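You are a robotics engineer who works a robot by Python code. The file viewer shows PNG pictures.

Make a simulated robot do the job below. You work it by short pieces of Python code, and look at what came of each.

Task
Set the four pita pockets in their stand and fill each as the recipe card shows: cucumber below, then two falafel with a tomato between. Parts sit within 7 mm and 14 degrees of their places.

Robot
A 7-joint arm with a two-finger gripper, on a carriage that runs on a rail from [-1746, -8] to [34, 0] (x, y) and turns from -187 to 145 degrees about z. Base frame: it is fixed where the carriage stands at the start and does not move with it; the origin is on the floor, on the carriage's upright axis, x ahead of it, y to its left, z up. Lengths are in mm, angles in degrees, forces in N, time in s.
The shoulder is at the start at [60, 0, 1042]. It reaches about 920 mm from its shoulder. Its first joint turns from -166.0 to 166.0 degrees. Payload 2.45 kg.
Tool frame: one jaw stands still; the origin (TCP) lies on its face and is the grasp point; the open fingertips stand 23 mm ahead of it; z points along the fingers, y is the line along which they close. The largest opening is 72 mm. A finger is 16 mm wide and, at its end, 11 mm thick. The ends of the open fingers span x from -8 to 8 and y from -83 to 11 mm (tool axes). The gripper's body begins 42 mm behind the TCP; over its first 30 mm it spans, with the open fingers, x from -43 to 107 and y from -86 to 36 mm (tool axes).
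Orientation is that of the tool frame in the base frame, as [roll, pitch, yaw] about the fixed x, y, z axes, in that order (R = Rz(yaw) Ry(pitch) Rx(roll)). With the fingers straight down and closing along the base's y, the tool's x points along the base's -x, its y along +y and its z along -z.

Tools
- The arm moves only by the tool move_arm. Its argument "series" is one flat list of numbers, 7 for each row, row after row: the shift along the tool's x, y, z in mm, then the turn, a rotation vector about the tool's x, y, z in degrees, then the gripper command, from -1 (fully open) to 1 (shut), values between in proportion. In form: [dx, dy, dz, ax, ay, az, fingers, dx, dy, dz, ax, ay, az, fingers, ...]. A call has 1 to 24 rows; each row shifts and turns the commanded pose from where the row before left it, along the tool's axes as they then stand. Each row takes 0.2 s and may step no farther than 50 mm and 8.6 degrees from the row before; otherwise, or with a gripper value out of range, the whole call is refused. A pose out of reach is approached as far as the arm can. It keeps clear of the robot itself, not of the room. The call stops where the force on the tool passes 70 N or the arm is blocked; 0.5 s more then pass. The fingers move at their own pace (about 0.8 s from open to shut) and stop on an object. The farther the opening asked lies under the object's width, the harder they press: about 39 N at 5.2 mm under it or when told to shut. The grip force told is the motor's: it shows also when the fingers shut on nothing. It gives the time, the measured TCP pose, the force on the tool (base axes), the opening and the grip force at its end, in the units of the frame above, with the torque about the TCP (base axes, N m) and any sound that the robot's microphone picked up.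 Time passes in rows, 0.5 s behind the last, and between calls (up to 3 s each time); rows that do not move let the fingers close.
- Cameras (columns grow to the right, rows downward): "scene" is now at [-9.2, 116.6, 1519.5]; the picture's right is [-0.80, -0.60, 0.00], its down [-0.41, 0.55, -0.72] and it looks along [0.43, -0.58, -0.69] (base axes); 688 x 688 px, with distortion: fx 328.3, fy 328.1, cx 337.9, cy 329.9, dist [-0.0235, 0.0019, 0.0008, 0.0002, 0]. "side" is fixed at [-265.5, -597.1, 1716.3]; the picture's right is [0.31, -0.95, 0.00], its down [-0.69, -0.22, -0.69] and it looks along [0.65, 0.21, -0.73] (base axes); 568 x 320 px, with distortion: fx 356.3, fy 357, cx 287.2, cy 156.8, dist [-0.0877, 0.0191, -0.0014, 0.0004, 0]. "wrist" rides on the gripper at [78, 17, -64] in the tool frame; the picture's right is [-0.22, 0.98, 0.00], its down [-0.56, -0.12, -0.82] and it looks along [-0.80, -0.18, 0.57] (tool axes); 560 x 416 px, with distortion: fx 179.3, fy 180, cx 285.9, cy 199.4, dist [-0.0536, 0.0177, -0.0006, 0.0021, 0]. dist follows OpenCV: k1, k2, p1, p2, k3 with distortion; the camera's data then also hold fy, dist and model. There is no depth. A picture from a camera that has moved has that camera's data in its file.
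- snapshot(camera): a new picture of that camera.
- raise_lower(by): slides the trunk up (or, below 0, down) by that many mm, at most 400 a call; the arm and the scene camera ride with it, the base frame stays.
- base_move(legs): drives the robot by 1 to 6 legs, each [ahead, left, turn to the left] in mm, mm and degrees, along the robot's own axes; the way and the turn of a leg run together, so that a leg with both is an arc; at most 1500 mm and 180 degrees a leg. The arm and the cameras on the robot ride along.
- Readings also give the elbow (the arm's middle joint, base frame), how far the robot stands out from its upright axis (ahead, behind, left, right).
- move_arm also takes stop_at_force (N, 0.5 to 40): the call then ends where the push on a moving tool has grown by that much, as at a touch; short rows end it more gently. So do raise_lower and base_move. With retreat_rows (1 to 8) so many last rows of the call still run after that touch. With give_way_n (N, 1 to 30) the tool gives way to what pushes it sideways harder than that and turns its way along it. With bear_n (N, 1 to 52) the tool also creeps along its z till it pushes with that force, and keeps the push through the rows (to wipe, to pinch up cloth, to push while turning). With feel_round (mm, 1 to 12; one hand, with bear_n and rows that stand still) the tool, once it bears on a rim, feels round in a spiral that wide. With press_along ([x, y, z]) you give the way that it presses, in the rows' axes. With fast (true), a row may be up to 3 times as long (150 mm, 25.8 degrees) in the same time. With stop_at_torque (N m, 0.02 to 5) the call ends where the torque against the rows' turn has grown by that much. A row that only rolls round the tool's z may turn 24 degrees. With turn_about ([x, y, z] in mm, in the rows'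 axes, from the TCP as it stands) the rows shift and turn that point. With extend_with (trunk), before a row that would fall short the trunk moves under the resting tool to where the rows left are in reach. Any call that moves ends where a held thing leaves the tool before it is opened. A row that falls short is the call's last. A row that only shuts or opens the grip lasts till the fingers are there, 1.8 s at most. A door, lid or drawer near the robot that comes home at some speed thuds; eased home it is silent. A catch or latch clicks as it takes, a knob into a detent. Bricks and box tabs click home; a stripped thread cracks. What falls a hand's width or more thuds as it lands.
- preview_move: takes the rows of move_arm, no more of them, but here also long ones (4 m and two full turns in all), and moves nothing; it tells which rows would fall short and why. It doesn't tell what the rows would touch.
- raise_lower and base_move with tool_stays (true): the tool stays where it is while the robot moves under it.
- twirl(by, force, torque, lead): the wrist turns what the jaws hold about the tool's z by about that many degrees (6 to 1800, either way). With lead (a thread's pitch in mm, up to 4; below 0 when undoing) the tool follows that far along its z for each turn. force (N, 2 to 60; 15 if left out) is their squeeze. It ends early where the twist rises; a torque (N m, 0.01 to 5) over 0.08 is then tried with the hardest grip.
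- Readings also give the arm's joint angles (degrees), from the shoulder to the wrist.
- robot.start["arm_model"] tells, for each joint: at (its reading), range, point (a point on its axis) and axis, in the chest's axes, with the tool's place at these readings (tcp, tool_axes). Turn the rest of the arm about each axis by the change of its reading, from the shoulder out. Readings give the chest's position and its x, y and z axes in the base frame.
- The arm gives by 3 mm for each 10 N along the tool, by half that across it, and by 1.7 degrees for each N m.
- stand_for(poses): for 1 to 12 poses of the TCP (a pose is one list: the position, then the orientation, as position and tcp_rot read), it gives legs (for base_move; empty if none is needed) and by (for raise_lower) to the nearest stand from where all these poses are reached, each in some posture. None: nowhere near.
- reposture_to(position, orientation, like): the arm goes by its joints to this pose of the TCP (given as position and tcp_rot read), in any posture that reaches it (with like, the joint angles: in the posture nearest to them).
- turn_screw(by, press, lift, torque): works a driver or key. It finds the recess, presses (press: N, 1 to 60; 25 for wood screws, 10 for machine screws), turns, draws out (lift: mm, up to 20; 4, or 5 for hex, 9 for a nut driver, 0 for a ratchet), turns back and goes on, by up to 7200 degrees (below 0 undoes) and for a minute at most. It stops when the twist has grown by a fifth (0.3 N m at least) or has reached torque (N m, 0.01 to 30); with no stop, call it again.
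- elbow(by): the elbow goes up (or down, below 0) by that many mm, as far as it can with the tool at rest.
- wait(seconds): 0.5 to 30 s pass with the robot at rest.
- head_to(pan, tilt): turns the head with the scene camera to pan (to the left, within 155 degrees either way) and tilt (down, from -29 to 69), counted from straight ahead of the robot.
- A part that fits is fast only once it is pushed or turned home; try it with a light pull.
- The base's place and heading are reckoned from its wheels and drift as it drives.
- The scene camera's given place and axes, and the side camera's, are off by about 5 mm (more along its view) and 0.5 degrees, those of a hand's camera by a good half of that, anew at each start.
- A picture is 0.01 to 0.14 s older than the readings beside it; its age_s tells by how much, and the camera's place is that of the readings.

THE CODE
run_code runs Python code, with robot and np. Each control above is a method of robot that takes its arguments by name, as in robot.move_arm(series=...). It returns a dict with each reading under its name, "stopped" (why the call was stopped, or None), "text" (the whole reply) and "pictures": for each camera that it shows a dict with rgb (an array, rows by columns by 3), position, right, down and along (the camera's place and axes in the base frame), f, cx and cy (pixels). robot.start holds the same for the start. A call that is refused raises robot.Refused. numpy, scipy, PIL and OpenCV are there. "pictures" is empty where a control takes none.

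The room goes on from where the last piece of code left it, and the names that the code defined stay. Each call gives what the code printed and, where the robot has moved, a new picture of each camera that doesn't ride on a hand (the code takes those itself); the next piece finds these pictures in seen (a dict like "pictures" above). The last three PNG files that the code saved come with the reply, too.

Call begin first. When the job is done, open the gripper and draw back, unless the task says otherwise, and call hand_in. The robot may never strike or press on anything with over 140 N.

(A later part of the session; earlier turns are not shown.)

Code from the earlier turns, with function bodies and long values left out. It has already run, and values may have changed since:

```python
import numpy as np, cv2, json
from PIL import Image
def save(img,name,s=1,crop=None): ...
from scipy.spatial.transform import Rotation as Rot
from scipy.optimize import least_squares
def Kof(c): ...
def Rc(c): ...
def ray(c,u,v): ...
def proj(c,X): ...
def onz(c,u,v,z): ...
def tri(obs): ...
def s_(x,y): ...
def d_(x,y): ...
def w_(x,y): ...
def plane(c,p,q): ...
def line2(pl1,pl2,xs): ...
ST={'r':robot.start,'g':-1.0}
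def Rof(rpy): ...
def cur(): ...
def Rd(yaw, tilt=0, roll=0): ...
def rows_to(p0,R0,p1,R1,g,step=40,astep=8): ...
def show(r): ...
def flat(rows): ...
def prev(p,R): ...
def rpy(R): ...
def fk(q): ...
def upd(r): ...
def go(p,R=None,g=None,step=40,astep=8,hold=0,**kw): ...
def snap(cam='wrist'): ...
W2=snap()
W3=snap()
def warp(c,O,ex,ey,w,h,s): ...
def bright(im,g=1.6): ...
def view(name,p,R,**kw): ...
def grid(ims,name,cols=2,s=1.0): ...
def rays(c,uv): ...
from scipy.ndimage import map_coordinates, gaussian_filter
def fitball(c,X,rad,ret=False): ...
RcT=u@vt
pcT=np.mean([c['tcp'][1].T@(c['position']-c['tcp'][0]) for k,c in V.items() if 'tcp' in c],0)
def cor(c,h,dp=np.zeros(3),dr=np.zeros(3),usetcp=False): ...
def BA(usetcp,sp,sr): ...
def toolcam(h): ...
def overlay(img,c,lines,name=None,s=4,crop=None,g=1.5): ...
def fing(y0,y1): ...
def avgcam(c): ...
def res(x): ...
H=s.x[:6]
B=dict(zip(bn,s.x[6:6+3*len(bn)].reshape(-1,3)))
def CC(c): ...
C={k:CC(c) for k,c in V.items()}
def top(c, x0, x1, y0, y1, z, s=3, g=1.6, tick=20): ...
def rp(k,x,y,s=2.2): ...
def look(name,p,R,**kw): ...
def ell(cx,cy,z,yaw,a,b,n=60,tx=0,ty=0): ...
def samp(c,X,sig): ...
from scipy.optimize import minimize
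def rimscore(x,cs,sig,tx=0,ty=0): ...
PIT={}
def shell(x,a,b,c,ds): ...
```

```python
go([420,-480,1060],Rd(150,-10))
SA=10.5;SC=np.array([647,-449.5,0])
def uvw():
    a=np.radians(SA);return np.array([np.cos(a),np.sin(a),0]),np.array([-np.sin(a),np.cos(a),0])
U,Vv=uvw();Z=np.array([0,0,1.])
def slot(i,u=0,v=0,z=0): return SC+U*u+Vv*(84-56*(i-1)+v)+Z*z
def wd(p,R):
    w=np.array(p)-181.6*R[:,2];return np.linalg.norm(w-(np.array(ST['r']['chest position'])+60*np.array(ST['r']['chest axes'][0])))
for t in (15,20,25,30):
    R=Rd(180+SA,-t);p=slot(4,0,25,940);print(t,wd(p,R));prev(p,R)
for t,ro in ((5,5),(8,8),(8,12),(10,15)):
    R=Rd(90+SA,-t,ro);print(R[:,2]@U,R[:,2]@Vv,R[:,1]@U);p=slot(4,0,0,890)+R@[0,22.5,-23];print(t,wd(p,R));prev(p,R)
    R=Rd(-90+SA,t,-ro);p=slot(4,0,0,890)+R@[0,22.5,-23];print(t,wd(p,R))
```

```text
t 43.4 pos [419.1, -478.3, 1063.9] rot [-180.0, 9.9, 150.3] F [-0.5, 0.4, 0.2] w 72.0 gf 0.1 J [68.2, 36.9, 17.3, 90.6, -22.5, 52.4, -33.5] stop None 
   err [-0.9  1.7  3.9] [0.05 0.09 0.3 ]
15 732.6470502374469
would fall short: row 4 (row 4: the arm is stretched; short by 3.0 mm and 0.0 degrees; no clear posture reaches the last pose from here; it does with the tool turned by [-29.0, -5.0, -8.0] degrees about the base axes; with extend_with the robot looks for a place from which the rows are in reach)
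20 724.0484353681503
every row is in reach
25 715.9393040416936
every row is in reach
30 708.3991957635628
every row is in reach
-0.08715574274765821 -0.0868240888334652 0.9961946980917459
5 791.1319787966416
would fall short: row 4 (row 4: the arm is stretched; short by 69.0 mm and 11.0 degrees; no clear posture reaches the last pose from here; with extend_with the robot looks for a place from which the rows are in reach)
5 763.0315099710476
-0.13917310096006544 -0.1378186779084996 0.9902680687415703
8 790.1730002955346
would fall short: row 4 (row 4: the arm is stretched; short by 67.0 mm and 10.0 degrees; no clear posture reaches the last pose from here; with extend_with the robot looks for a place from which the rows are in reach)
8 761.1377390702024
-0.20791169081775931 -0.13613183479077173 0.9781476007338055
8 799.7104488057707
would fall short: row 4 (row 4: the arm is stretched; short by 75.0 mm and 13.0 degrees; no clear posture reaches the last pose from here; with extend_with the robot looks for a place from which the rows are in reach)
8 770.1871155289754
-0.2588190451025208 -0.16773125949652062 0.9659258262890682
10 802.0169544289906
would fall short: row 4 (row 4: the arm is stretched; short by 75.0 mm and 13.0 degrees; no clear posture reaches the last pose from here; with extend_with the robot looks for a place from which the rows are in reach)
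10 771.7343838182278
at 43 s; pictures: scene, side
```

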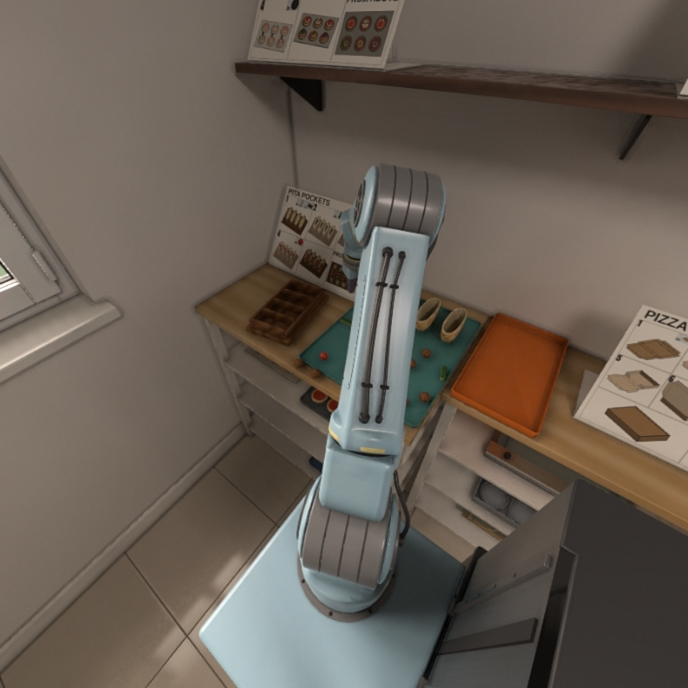

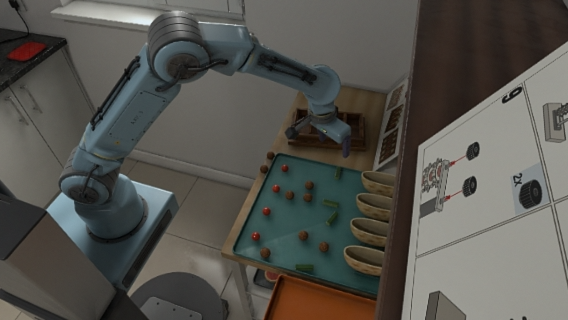

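```python
save(seen['side']['rgb'],'d.png',4,(0,120,300,320))
for z in (860,900,930):
    print(z,onz(seen['side'],176,197,z),onz(seen['side'],122,170,z),onz(seen['side'],118,287,z),onz(seen['scene'],200,634,z))
print(onz(seen['side'],221,252,860))
for t,ro in ((5,5),(8,8),(8,12),(10,15)):
    R=Rd(90+SA,-t,-ro);p=slot(4,0,0,890)+R@[0,22.5,-23];print(t,ro,R[:,2]@U,R[:,2]@Vv,wd(p,R))
    R=Rd(-90+SA,t,ro);p=slot(4,0,0,890)+R@[0,22.5,-23];print(t,ro,R[:,2]@U,R[:,2]@Vv,wd(p,R))
```

```text
860 [241.55 -80.05 860.  ] [281.05 145.38 860.  ] [-56.72 -81.27 860.  ] [222.14 221.54 860.  ]
900 [ 217.86 -104.21  900.  ] [255.52 110.7  900.  ] [ -66.47 -105.36  900.  ] [210.93 215.66 900.  ]
930 [ 200.1  -122.32  930.  ] [236.37  84.69 930.  ] [ -73.79 -123.43  930.  ] [202.51 211.25 930.  ]
[ 118.08 -287.34  860.  ]
5 5 0.08715574274765821 -0.0868240888334652 768.5869765498102
5 5 0.08715574274765821 -0.0868240888334652 742.3992145907825
8 8 0.13917310096006544 -0.1378186779084996 753.5446117366041
8 8 0.13917310096006544 -0.1378186779084996 728.0970776361145
8 12 0.20791169081775934 -0.1361318347907717 745.0271689666697
8 12 0.20791169081775931 -0.13613183479077173 720.8883674500217
10 15 0.2588190451025208 -0.1677312594965206 733.212055602728
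10 15 0.25881904510252074 -0.1677312594965206 710.3128559286712
at 43 s; pictures: d.png
```

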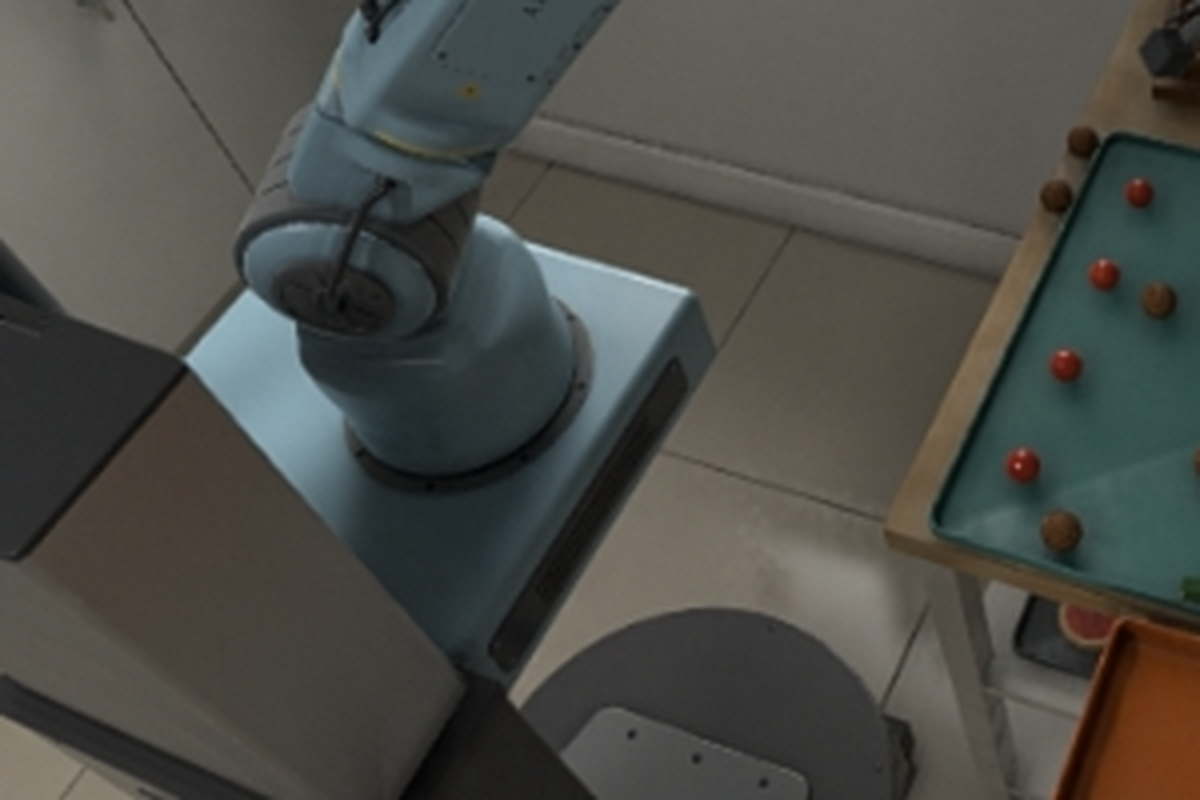

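```python
go([470,-330,1100],Rd(150,0))
r=upd(robot.base_move(legs=[[0,0,-30]]));print(r['text'])
r=upd(robot.head_to(pan=-20,tilt=48))
go([330,-420,1060],Rd(120,0))
c=look('m',[330,-420,1020],Rd(110,10))
c=look('n',[300,-400,1010],Rd(180,0))
for k in 'mn':
    for b,X in B.items():
        o=fitball(C[k],X,11.5 if b[0]=='t' else 13.2)
        if o is not None and o[2]<0.5: print(k,b,onz(C[k],*o[0],X[2])-X)
```

```text
t 44.9 pos [471.8, -333.1, 1096.8] rot [-179.9, -0.1, 149.6] F [0.9, 0.1, -0.3] w 72.0 gf 0.1 J [53.0, 28.3, 16.8, 98.8, -27.1, 63.7, -19.2] stop None 
   err [ 1.8 -3.1 -3.2] [-0.04  0.14 -0.4 ]
t 46.6 pos [240.8, -509.5, 1097.1] rot [179.8, -0.1, 118.9] F [0.1, 0.5, -0.9] w 72.0 gf 0.1 J [53.2, 28.3, 16.9, 98.8, -27.0, 63.7, -19.5] stop None 
time: 46.6
position: [240.8, -509.5, 1097.1]
tcp_rot: [179.8, -0.1, 118.9]
wrist_force: [0.1, 0.5, -0.9]
moment: [-0.03, -0.03, 0.01]
width: 72.0
grasp_force: 0.1
joint angles: [53.2, 28.3, 16.9, 98.8, -27.0, 63.7, -19.5]
elbow: [117.8, -254.9, 1438.7]
trunk travel left (down, up): [-580.0, 10.0]
robot x, y, heading: [29.8, -2.4, -30.3]
stands out: [506.0, 1767.0, 221.0, 1124.0]
chest position: [30.0, -0.9, 1097.1]
chest axes: [[0.8605, -0.5095, 0.0001], [0.5095, 0.8605, 0.0002], [-0.0002, -0.0001, 1.0]]
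head pan, tilt: [-53.2, 43.7]
t 48.0 pos [241.1, -509.3, 1097.1] rot [179.9, -0.1, 118.9] F [-0.2, 0.6, 0.8] w 72.0 gf 0.1 J [53.1, 28.3, 16.8, 98.8, -27.0, 63.7, -19.4] stop None 
t 49.2 pos [327.8, -421.3, 1060.8] rot [-180.0, 0.0, 120.0] F [-0.6, -0.3, 0.3] w 72.0 gf 0.2 J [40.3, 26.1, 17.3, 110.5, -24.6, 52.4, -1.4] stop None 
   err [-2.2 -1.3  0.8] [-0.  0. -0.]
t 50.0 pos [330.3, -418.4, 1018.8] rot [180.0, -10.2, 109.9] F [-0.6, 0.4, 0.4] w 72.0 gf 0.1 J [38.4, 33.6, 14.8, 106.5, -23.3, 59.6, 3.4] stop None 
   err [ 0.3  1.6 -1.2] [ 0.19  0.07 -0.1 ]
t 52.7 pos [300.8, -400.6, 1010.5] rot [-179.5, 0.0, -179.7] F [0.1, -0.3, -0.3] w 72.0 gf 0.1 J [52.1, 29.8, 30.2, 119.6, -36.3, 42.2, -46.5] stop None 
   err [ 0.8 -0.6  0.5] [-0.5 -0.   0.3]
m t1 [-0.87 -0.06  0.  ]
m t2 [-0.9  -0.31  0.  ]
m t3 [-0.75 -0.29  0.  ]
m t4 [-0.77 -0.2   0.  ]
m f3 [-0.85  0.1   0.  ]
m f4 [-0.63 -0.18  0.  ]
m f5 [-0.72 -0.18  0.  ]
m f6 [-0.72 -0.12  0.  ]
m f7 [-0.45 -0.07  0.  ]
m f8 [-0.87 -0.58  0.  ]
n t1 [-1.21 -0.33  0.  ]
n t2 [-0.96 -0.23  0.  ]
n t3 [-0.54 -0.16  0.  ]
n f3 [-1.24  0.23  0.  ]
n f4 [-1.03  0.12  0.  ]
n f5 [-0.85 -0.07  0.  ]
at 53 s; pictures: scene, side
```

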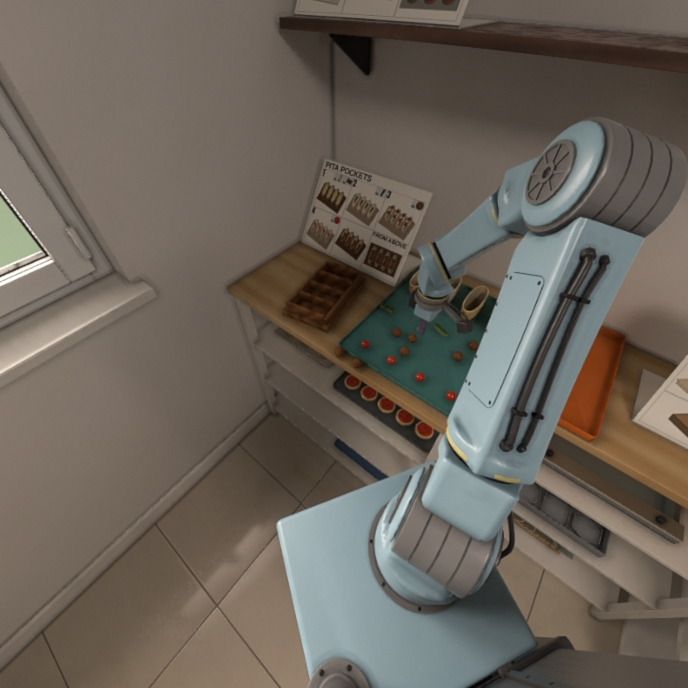

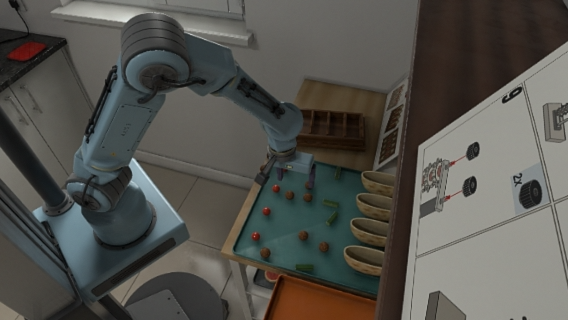

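```python
def rd(r): return r['position']+r['tcp_rot']
for i in range(5):
    r=robot.wait(seconds=0.5);c=snap();print('wait',rd(r),c['position'])
for i in range(5):
    r=robot.move_arm(series=[0,0,0,0,0,0,-1]);c=snap();print('zero',rd(r),c['position'])
for i in range(6):
    r=robot.move_arm(series=[0,0,(-10,10)[i%2],0,0,0,-1]);c=snap();print('updn',rd(r),c['position'])
ST['r']=r
```

```text
wait [300.7, -401.0, 1010.2, -179.7, -0.1, -179.8] [ 224.6 -382.7 1074.2]
wait [300.7, -401.0, 1010.2, -179.7, -0.1, -179.8] [ 224.6 -382.7 1074.3]
wait [300.7, -401.0, 1010.2, -179.7, -0.1, -179.8] [ 224.6 -382.7 1074.3]
wait [300.7, -401.0, 1010.2, -179.7, -0.1, -179.8] [ 224.6 -382.7 1074.3]
wait [300.7, -401.0, 1010.2, -179.7, -0.1, -179.8] [ 224.6 -382.7 1074.3]
zero [300.7, -401.0, 1010.2, -179.7, -0.1, -179.8] [ 224.6 -382.7 1074.3]
zero [300.7, -401.0, 1010.2, -179.7, -0.1, -179.8] [ 224.6 -382.7 1074.3]
zero [300.7, -401.0, 1010.2, -179.7, -0.1, -179.8] [ 224.6 -382.7 1074.3]
zero [300.7, -401.0, 1010.2, -179.7, -0.1, -179.8] [ 224.6 -382.7 1074.3]
zero [300.7, -401.0, 1010.2, -179.7, -0.1, -179.8] [ 224.6 -382.7 1074.3]
updn [300.3, -399.9, 1020.7, -179.7, -0.1, -179.8] [ 224.1 -383.3 1084.6]
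updn [302.1, -399.4, 1010.7, -179.7, -0.1, -179.8] [ 223.5 -382.8 1075. ]
updn [302.4, -399.8, 1020.5, -179.7, -0.1, -179.8] [ 224.7 -382.3 1086. ]
updn [301.8, -399.0, 1010.5, -179.7, -0.1, -179.8] [ 224.9 -381.4 1075.7]
updn [301.1, -400.2, 1019.3, -179.7, 0.0, -179.9] [ 224.3 -383.  1084.6]
updn [303.1, -399.2, 1010.5, -179.7, -0.1, -179.8] [ 226.1 -381.4 1075.5]
at 61 s; pictures: scene, side
```

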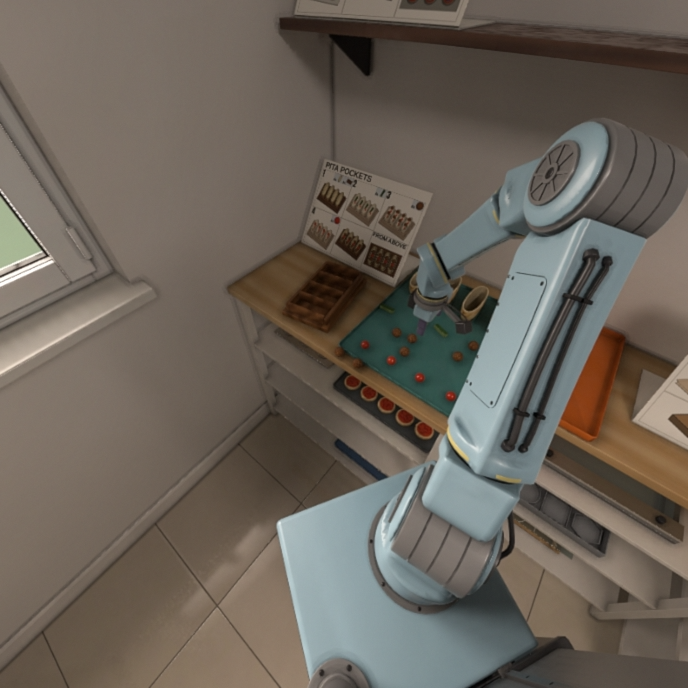

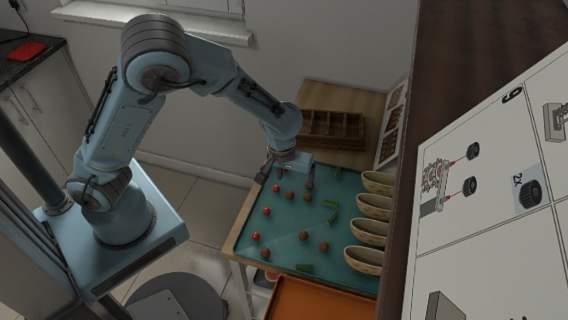

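```python
ST['p'],ST['R']=np.array([301.8,-399.5,1010.3]),Rof(ST['r']['tcp_rot']);ST['P']=0.2;ST['Pr']=0.01
def cur(): return ST['p'].copy(),ST['R'].copy()
def G(w): return float(np.clip(1-2*w/72,-1,1))
def absorb(r,p,R,dist,ang,reset=False):
    ST['r']=r;pm=np.array(r['position']);Rm=Rof(r['tcp_rot'])
    Pp=ST['P']+(0.003*dist)**2+(0.01*ang)**2+0.05;Pr=ST['Pr']+(0.003*ang)**2+(0.0005*dist)**2+0.001
    if reset or np.linalg.norm(pm-p)>4.5: Pp=1e3;Pr=1e3
    K=Pp/(Pp+0.55);Kr=Pr/(Pr+0.012)
    ST['p']=p+K*(pm-p);ST['P']=Pp*(1-K)
    ST['R']=Rot.from_rotvec(Kr*Rot.from_matrix(Rm@R.T).as_rotvec()).as_matrix()@R;ST['Pr']=Pr*(1-Kr)
def brief(r):
    snd=[l for l in r['text'].split('\n') if any(s in l.lower() for s in('sound','heard','thud','click','crack'))]
    print('t',r['time'],'pos',r['position'],'F',r['wrist_force'],'w',r['width'],'gf',r['grasp_force'],'J',[int(j) for j in r['joint angles']],('STOP '+str(r['stopped'])) if r['stopped'] else '',*snd)
class Halt(Exception):pass
def go(p,R=None,w=None,step=35,astep=7,hold=0,q=False,**kw):
    p0,R0=cur();p=np.array(p,float)
    if R is None:R=R0
    if w is not None: ST['g']=G(w)
    g=ST['g']
    rows=rows_to(p0,R0,p,R,g,step,astep)+[[0,0,0,0,0,0,g]]*hold
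    for i in range(0,len(rows),24):
        r=robot.move_arm(series=flat(rows[i:i+24]),**kw)
        if r['stopped']:break
    absorb(r,p,R,np.linalg.norm(p-p0),np.degrees(Rot.from_matrix(R@R0.T).magnitude()),bool(r['stopped']))
    if not q or r['stopped']: brief(r)
    e=ST['p']-p
    if np.linalg.norm(e)>2: print('   err',e,np.degrees(Rot.from_matrix(ST['R']@R.T).as_rotvec()))
    if r['stopped'] and 'stop_at_force' not in kw: raise Halt(r['text'])
    return r
def grip(w,n=2):
    ST['g']=G(w);r=robot.move_arm(series=flat([[0,0,0,0,0,0,ST['g']]]*n));ST['r']=r;brief(r);return r
def shot(name=None):
    c=snap();p,R=cur();n=dict(c)
    pos=p+R@pcT;K=ST['P']/(ST['P']+0.55);pos=pos+K*(np.array(c['position'])-pos)
    n['position']=pos;M=(RcT@R.T+Rc(c))/2;n['right'],n['down'],n['along']=M
    n=cor(n,H);n['tcp']=(p,R)
    if name:C[name]=n
    return n
def look(name,p,R,**kw):
    go(p,R,hold=1,**kw);return shot(name)
for k in PIT: PIT[k][0]-=0.7
for b in B: B[b]=B[b]+[-0.8,-0.1,0]
TP=18
Rp=Rd(90,-TP)
def pita_tcp(n,dz=0,gap=0.8):
    x=PIT[n];tip=np.array([x[0]+25.3+gap,x[1],928.6-19+dz]);return tip-23*Rp[:,2]
go([400,-560,1030],Rd(110,-10),w=18)
c=look('p1a',pita_tcp('p1',35),Rp)
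overlay(c['rgb'],c,[(ell(*PIT['p1']),(255,0,0)),(ell(*PIT['p2']),(255,0,0))],'w.png',2.4)
```

```text
t 63.5 pos [400.7, -562.6, 1029.2] F [0.7, -0.2, 0.5] w 17.5 gf 0.0 J [34, 43, 10, 83, -26, 52, 6] 
t 64.8 pos [457.0, -656.5, 968.1] F [0.4, 0.2, 0.4] w 17.5 gf 0.0 J [25, 61, 0, 55, -27, 56, 25]
at 65 s; pictures: scene, side, w.png
```

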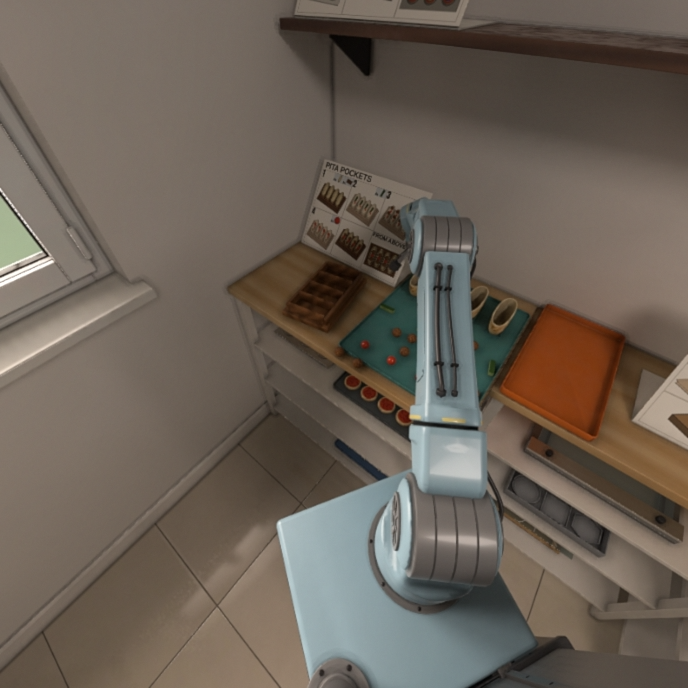

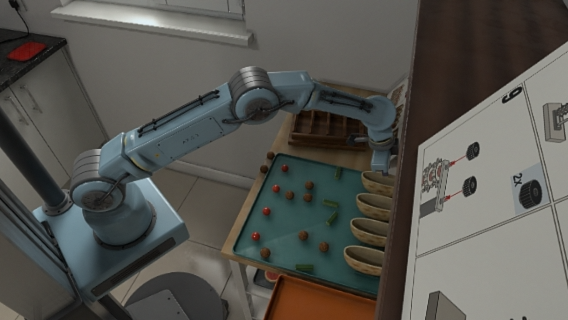

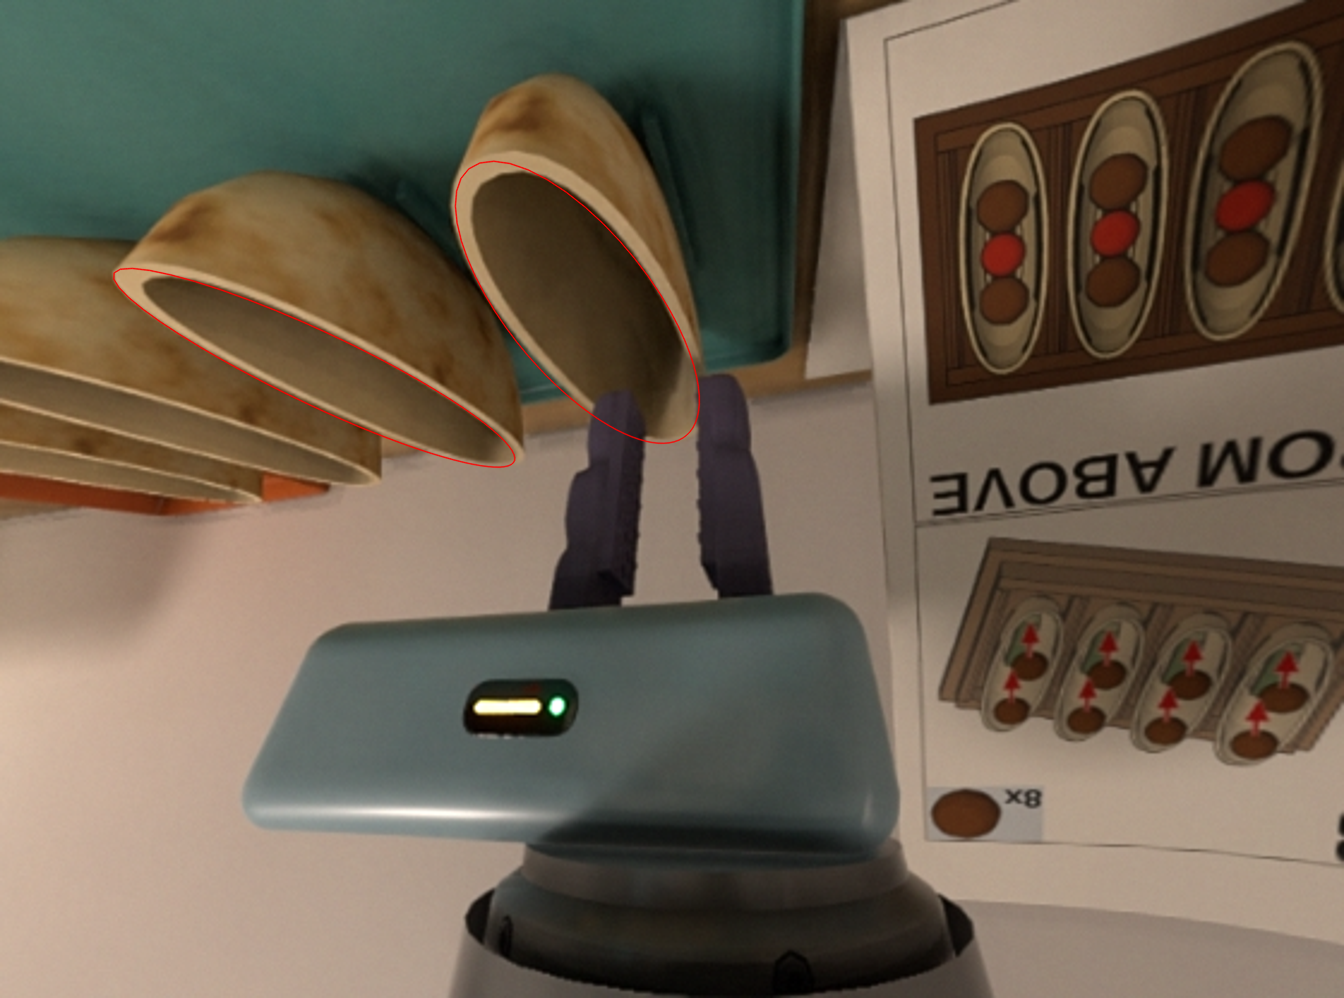

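```python
go(pita_tcp('p1',0,4),Rp,step=10,stop_at_force=4)
c=shot('p1b');o1=overlay(c['rgb'],c,[(ell(*PIT['p1']),(255,0,0))],None,2.4,(100,0,400,260))
go(pita_tcp('p1',0,0.3),Rp,step=2)
grip(8,2);r=grip(1.5,4);print(r['text'])
c=shot('p1c');o2=overlay(c['rgb'],c,[(ell(*PIT['p1']),(255,0,0))],None,2.4,(100,0,400,260))
grid([o1,o2],'w.png')
```

```text
t 67.0 pos [461.7, -657.2, 932.2] F [-1.4, 0.1, 0.6] w 17.5 gf 0.1 J [26, 65, 0, 54, -29, 53, 29] 
t 67.7 pos [459.8, -659.9, 930.4] F [0.4, 0.6, 0.0] w 17.5 gf 0.1 J [26, 65, 0, 54, -29, 53, 28] 
t 68.5 pos [458.4, -659.0, 931.1] F [0.1, 0.2, -0.2] w 6.9 gf 0.1 J [26, 65, 1, 54, -29, 53, 28] 
t 70.1 pos [457.9, -659.0, 930.5] F [-3.5, 1.5, 2.6] w 4.4 gf 37.2 J [26, 65, 0, 54, -29, 54, 28] 
time: 70.1
position: [457.9, -659.0, 930.5]
tcp_rot: [-179.6, 18.1, 89.7]
wrist_force: [-3.5, 1.5, 2.6]
mean force: [-1.89, 0.67, 1.48]
moment: [0.03, 0.2, 0.0]
width: 4.4
grasp_force: 37.2
joint angles: [26.4, 65.5, 0.9, 54.1, -29.5, 54.1, 28.4]
elbow: [292.7, -353.5, 1230.3]
joints allow a turn about the tool's z of: [190.0, -210.0]
trunk travel left (down, up): [-580.0, 10.0]
robot x, y, heading: [29.8, -2.4, -30.3]
stands out: [736.0, 1767.0, 223.0, 1124.0]
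chest position: [30.6, 1.6, 1098.4]
chest axes: [[0.8605, -0.5095, 0.0003], [0.5095, 0.8605, 0.0], [-0.0003, 0.0002, 1.0]]
head pan, tilt: [-20.0, 48.0]
at 70 s; pictures: scene, side, w.png
```

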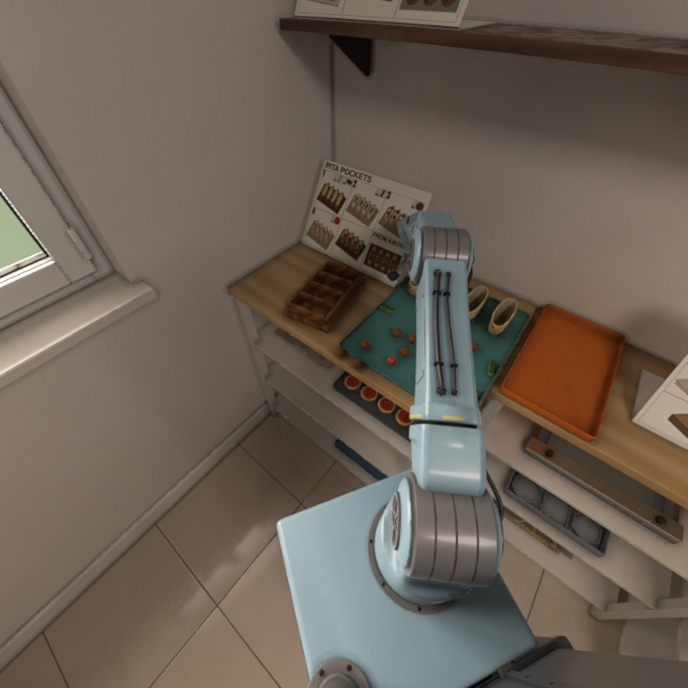

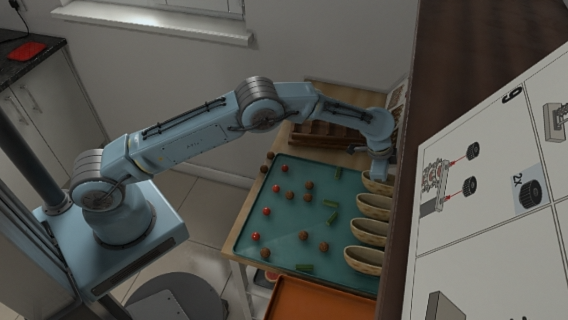

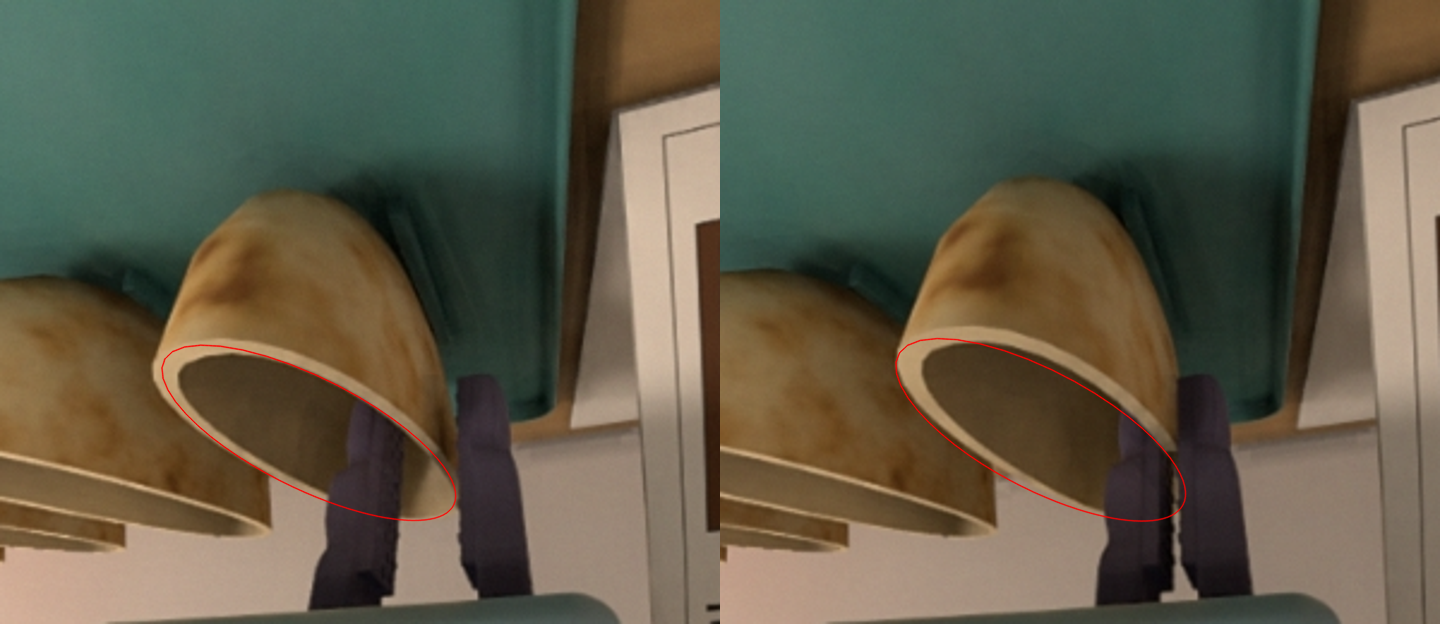

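```python
p,R=cur();go(p+[0,0,20],step=6);go(p+[0,30,100],step=25,hold=1)
c=shot('p1d')
def sell(x,sh,n=72,grow=0):
    t=np.linspace(0,2*np.pi,n,endpoint=False);a,b,e=sh
    Pn=np.c_[(a+grow)*np.sign(np.cos(t))*np.abs(np.cos(t))**(2/e),(b+grow)*np.sign(np.sin(t))*np.abs(np.sin(t))**(2/e),0*t]
    return Pn@Rot.from_euler('xyz',[x[4],x[5],x[3]],degrees=True).as_matrix().T+x[:3]
def edgepts(c,x,sh,rng=4,mask=None):
    if '_e' not in c: c['_e']=gaussian_filter(c['rgb'][...,:2].astype(float).mean(2),0.5)
    uv=proj(c,sell(x,sh));T=np.roll(uv,-1,0)-np.roll(uv,1,0);N=np.c_[T[:,1],-T[:,0]];N/=np.linalg.norm(N,axis=1)[:,None]
    if np.mean(np.sum(N*(uv-uv.mean(0)),1))<0:N=-N
    ss=np.arange(-rng,rng+.01,0.2);out=[]
    rgb=c['rgb'].astype(float)
    for i in range(len(uv)):
        q=uv[i]+ss[:,None]*N[i]
        if q.min()<1 or q[:,0].max()>558 or q[:,1].max()>414: continue
        ii=np.round(q).astype(int);px=rgb[ii[:,1],ii[:,0]]
        if ((px[:,2]>px[:,1]+3)&(px[:,0]>px[:,1])).any(): continue
        v=map_coordinates(c['_e'],[q[:,1],q[:,0]],order=3);g=np.gradient(v,0.2);j=np.argmax(g)
        if 0<j<len(ss)-1 and g[j]>6: out.append((i,q[j],N[i]))
    return out
def fitrim(cs,x0,sh,free_shape=False,sig=(5,5,5,5,5,5),rngs=(5,3,2)):
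    x=np.array(x0,float);x0=x.copy();sh=np.array(sh,float)
    for rng in rngs:
        E=[edgepts(c,x,sh,rng) for c in cs]
        def res(z):
            s=z[6:] if free_shape else sh;Pn=sell(z[:6],s);r=[]
            for c,e in zip(cs,E):
                uv=proj(c,Pn);r+=[(uv[i]-q)@n/0.4 for i,q,n in e]
            return np.r_[r,(z[:6]-x0)/np.array(sig)]
        s=least_squares(res,np.r_[x,sh] if free_shape else x,loss='soft_l1');x=s.x[:6]
        if free_shape:sh=s.x[6:]
    return x,sh,np.sqrt(np.mean(s.fun[:-6]**2))*0.4,len(s.fun)-6
for n,ks in (('p2','jkl'),('p3','jkl'),('p4','jl')):
    print(n,fitrim([C[k] for k in ks],np.r_[PIT[n][:4],0,0],(64,21,2),True,(5,5,5,5,.3,.3)))
save(bright(c['rgb'],1.3),'w.png',2.4)
```

```text
t 71.3 pos [460.0, -658.8, 951.8] F [0.4, -0.7, -0.3] w 3.9 gf 36.4 J [26, 63, 1, 54, -29, 55, 27] 
t 72.6 pos [456.8, -631.3, 1032.6] F [-0.5, 0.7, -0.5] w 3.9 gf 36.5 J [25, 53, 0, 61, -29, 59, 26] 
p2 (array([ 348.92, -666.02,  928.76,   90.19,   -0.15,   -0.37]), array([64.3 , 20.31,  2.35]), np.float64(0.35452803037653924), 209)
p3 (array([ 264.18, -666.69,  928.5 ,   90.17,   -0.31,   -0.12]), array([64.33, 20.29,  2.35]), np.float64(0.35566963377838684), 215)
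p4 (array([ 179.14, -666.71,  928.1 ,   90.12,   -0.55,   -0.17]), array([64.15, 20.42,  2.36]), np.float64(0.23599243243800772), 144)
at 73 s; pictures: scene, side, w.png
```

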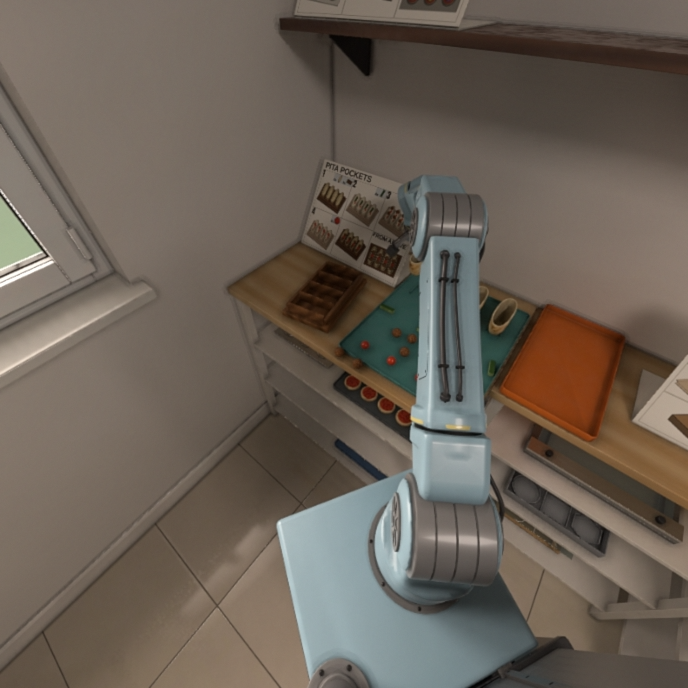

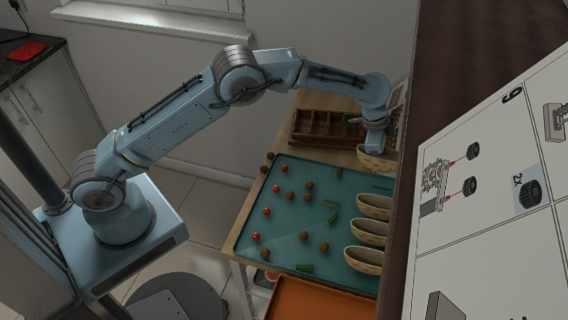

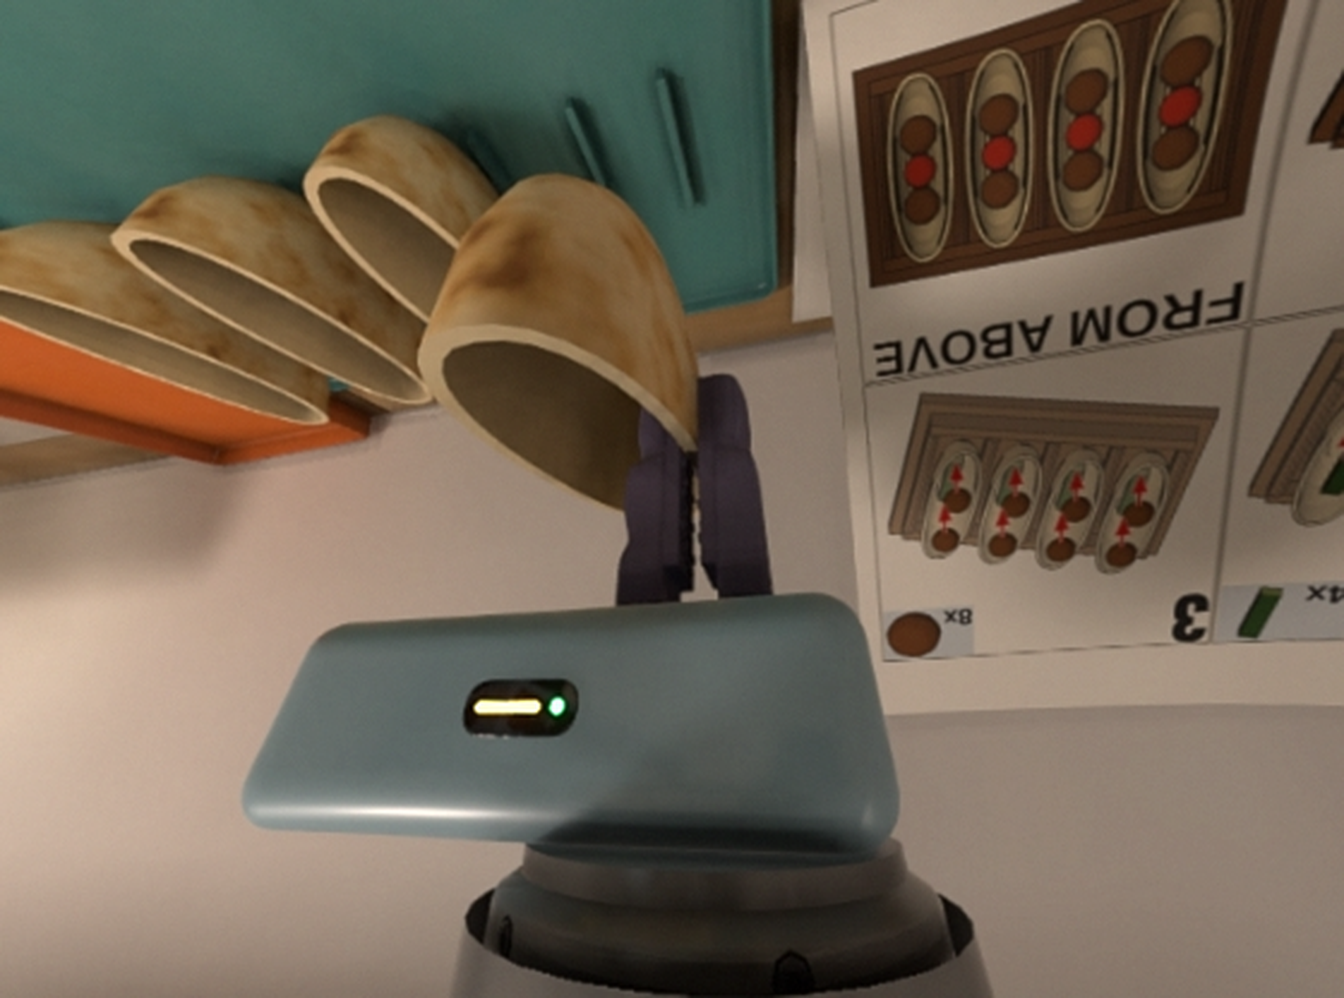

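```python
SH=(64.3,20.35,2.35)
def heldpose(c):
    p,R=c['tcp'];tip=p+23*R[:,2]
    x0=np.r_[tip+[-25.6,0,19],90,0,0]
    x,_,e,n=fitrim([c],x0,SH,sig=(2,2,2,4,5,3),rngs=(7,5,3,2))
    Ro=Rot.from_euler('xyz',[x[4],x[5],x[3]],degrees=True).as_matrix()
    print('held',x-x0,round(e,2),n)
    return R.T@(x[:3]-p),R.T@Ro,x
hp,hR,x=heldpose(C['p1d'])
o1=overlay(c['rgb'],c,[(sell(x,SH),(255,0,0))],None,2.4,(100,0,400,260))
def pita_place(i,dz=0,du=0,dv=0,zrim=942.3):
    Ro=Rot.from_euler('z',180+SA,degrees=True).as_matrix();R=Ro@hR.T
    return slot(i,du,dv,zrim+dz)-R@hp,R
p,R=pita_place(4,50);print(p,rpy(R),wd(p,R))
p0,R0=cur()
go([480,-500,1035],R0)
go([560,-470,1030],R)
go(pita_place(4,80,-15,20)[0],R)
c=look('p1e',*pita_place(4,45))
save(bright(c['rgb'],1.8),'w.png',2.4);Image.fromarray(o1).save('o.png')
```

```text
held [ 1.91 -0.06  0.07 -1.17 -2.15  0.02] 0.31 46
[ 650.47 -510.28  994.22] [-177.87788951378846, 17.97337214501453, -167.86350446053254] 709.0952171086244
t 73.9 pos [477.8, -501.6, 1034.0] F [0.5, 0.3, 0.2] w 3.9 gf 36.6 J [13, 41, -3, 87, -28, 45, 43] 
t 77.4 pos [561.4, -468.5, 1029.5] F [-0.4, 0.3, -1.3] w 3.9 gf 36.4 J [37, 52, 40, 76, -38, 55, -56] 
t 78.5 pos [630.9, -491.0, 1026.4] F [-0.3, -0.2, 0.1] w 3.9 gf 36.4 J [26, 61, 36, 53, -41, 68, -62] 
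t 79.3 pos [652.4, -512.5, 989.7] F [-0.7, -0.4, -0.5] w 3.9 gf 36.5 J [23, 69, 35, 41, -42, 72, -67]
at 79 s; pictures: scene, side, w.png, o.png
```

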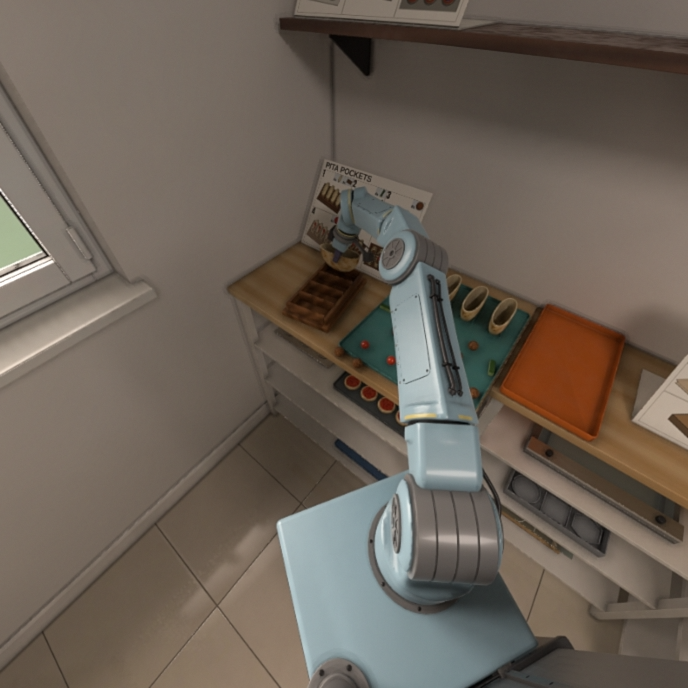

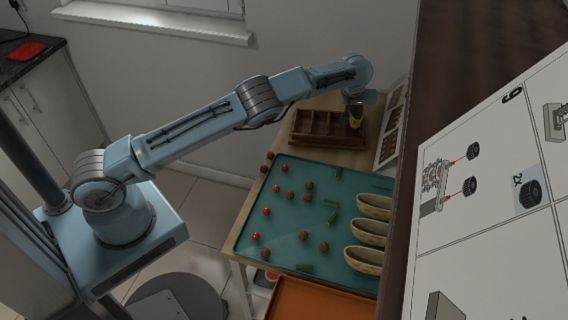

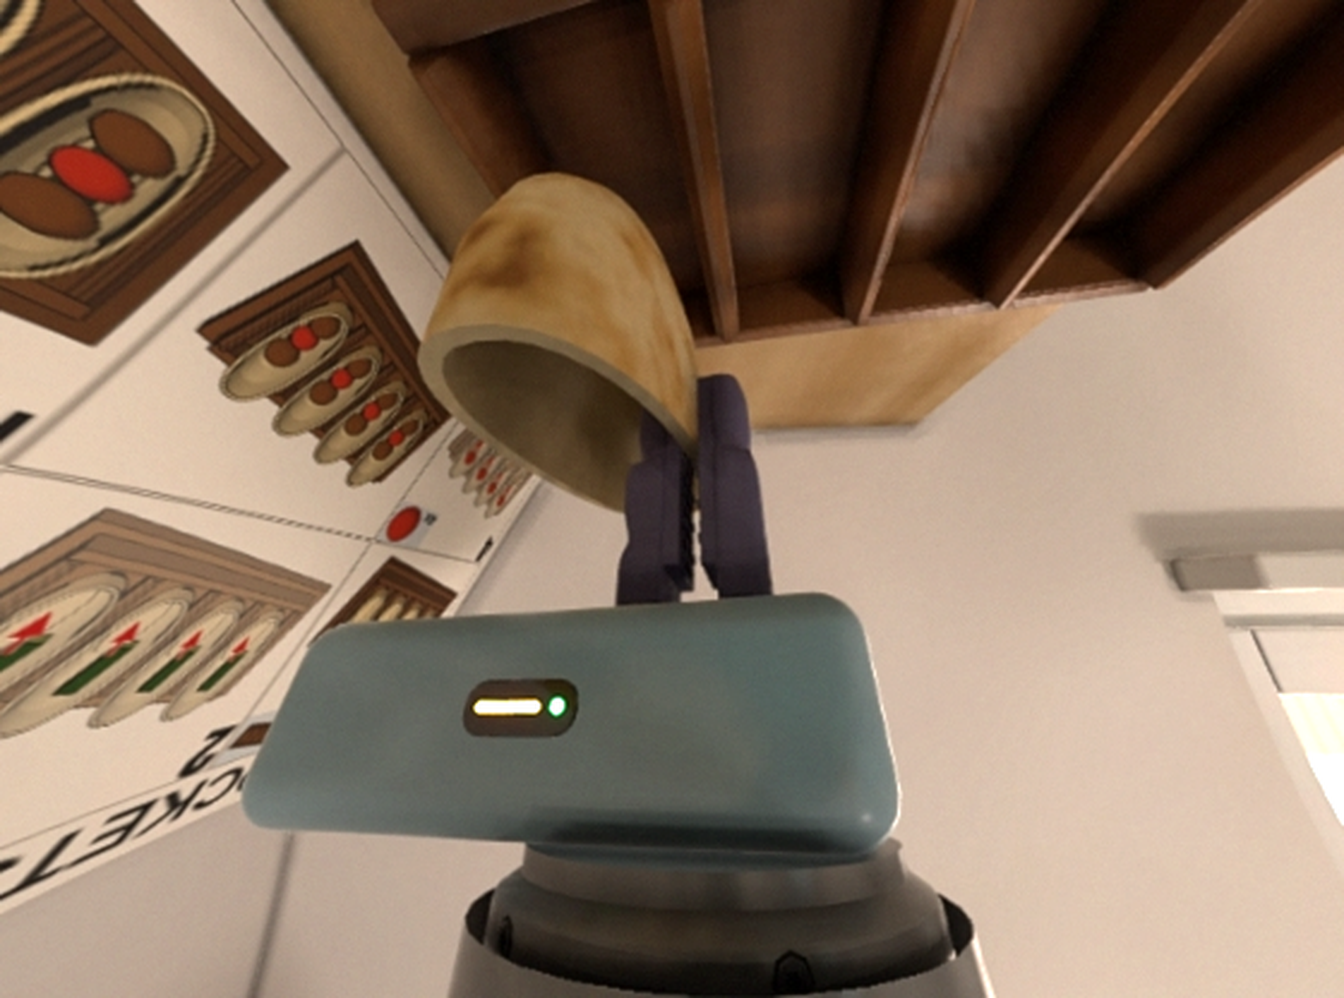

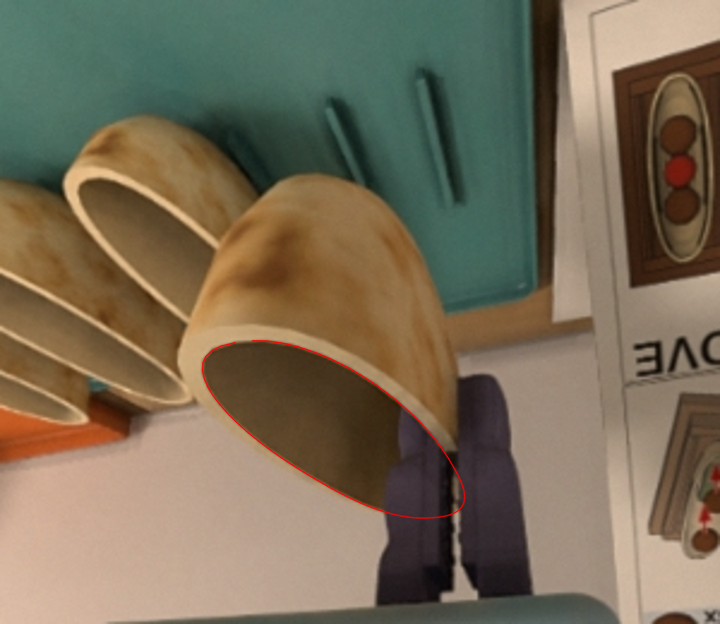

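```python
def standlines(zt=910,hl=60.5,th=2.5):
    L=[]
    def Pt(u,v,z): return SC+U*u+Vv*v+Z*z
    for k in range(5):
        v=112-56*k
        L.append(([Pt(-hl,v-th,zt),Pt(hl,v-th,zt),Pt(hl,v+th,zt),Pt(-hl,v+th,zt),Pt(-hl,v-th,zt)],(0,255,0)))
    L.append(([Pt(-78,-128,876),Pt(78,-128,876),Pt(78,128,876),Pt(-78,128,876),Pt(-78,-128,876)],(0,255,255)))
    for s in(-1,1): L.append(([Pt(s*hl,-116,904),Pt(s*(hl+8),-116,904),Pt(s*(hl+8),116,904),Pt(s*hl,116,904),Pt(s*hl,-116,904)],(255,255,0)))
    return L
overlay(c['rgb'],c,standlines(),'w.png',3.6,(140,0,560,170),2.8)
overlay(C['b']['rgb'],C['b'],standlines(),'b.png',4.4,(110,0,430,200),2.4)
overlay(C['c']['rgb'],C['c'],standlines(),'c.png',4.8,(200,0,450,220),2.4)
```

```text
at 79 s; pictures: w.png, b.png, c.png
```

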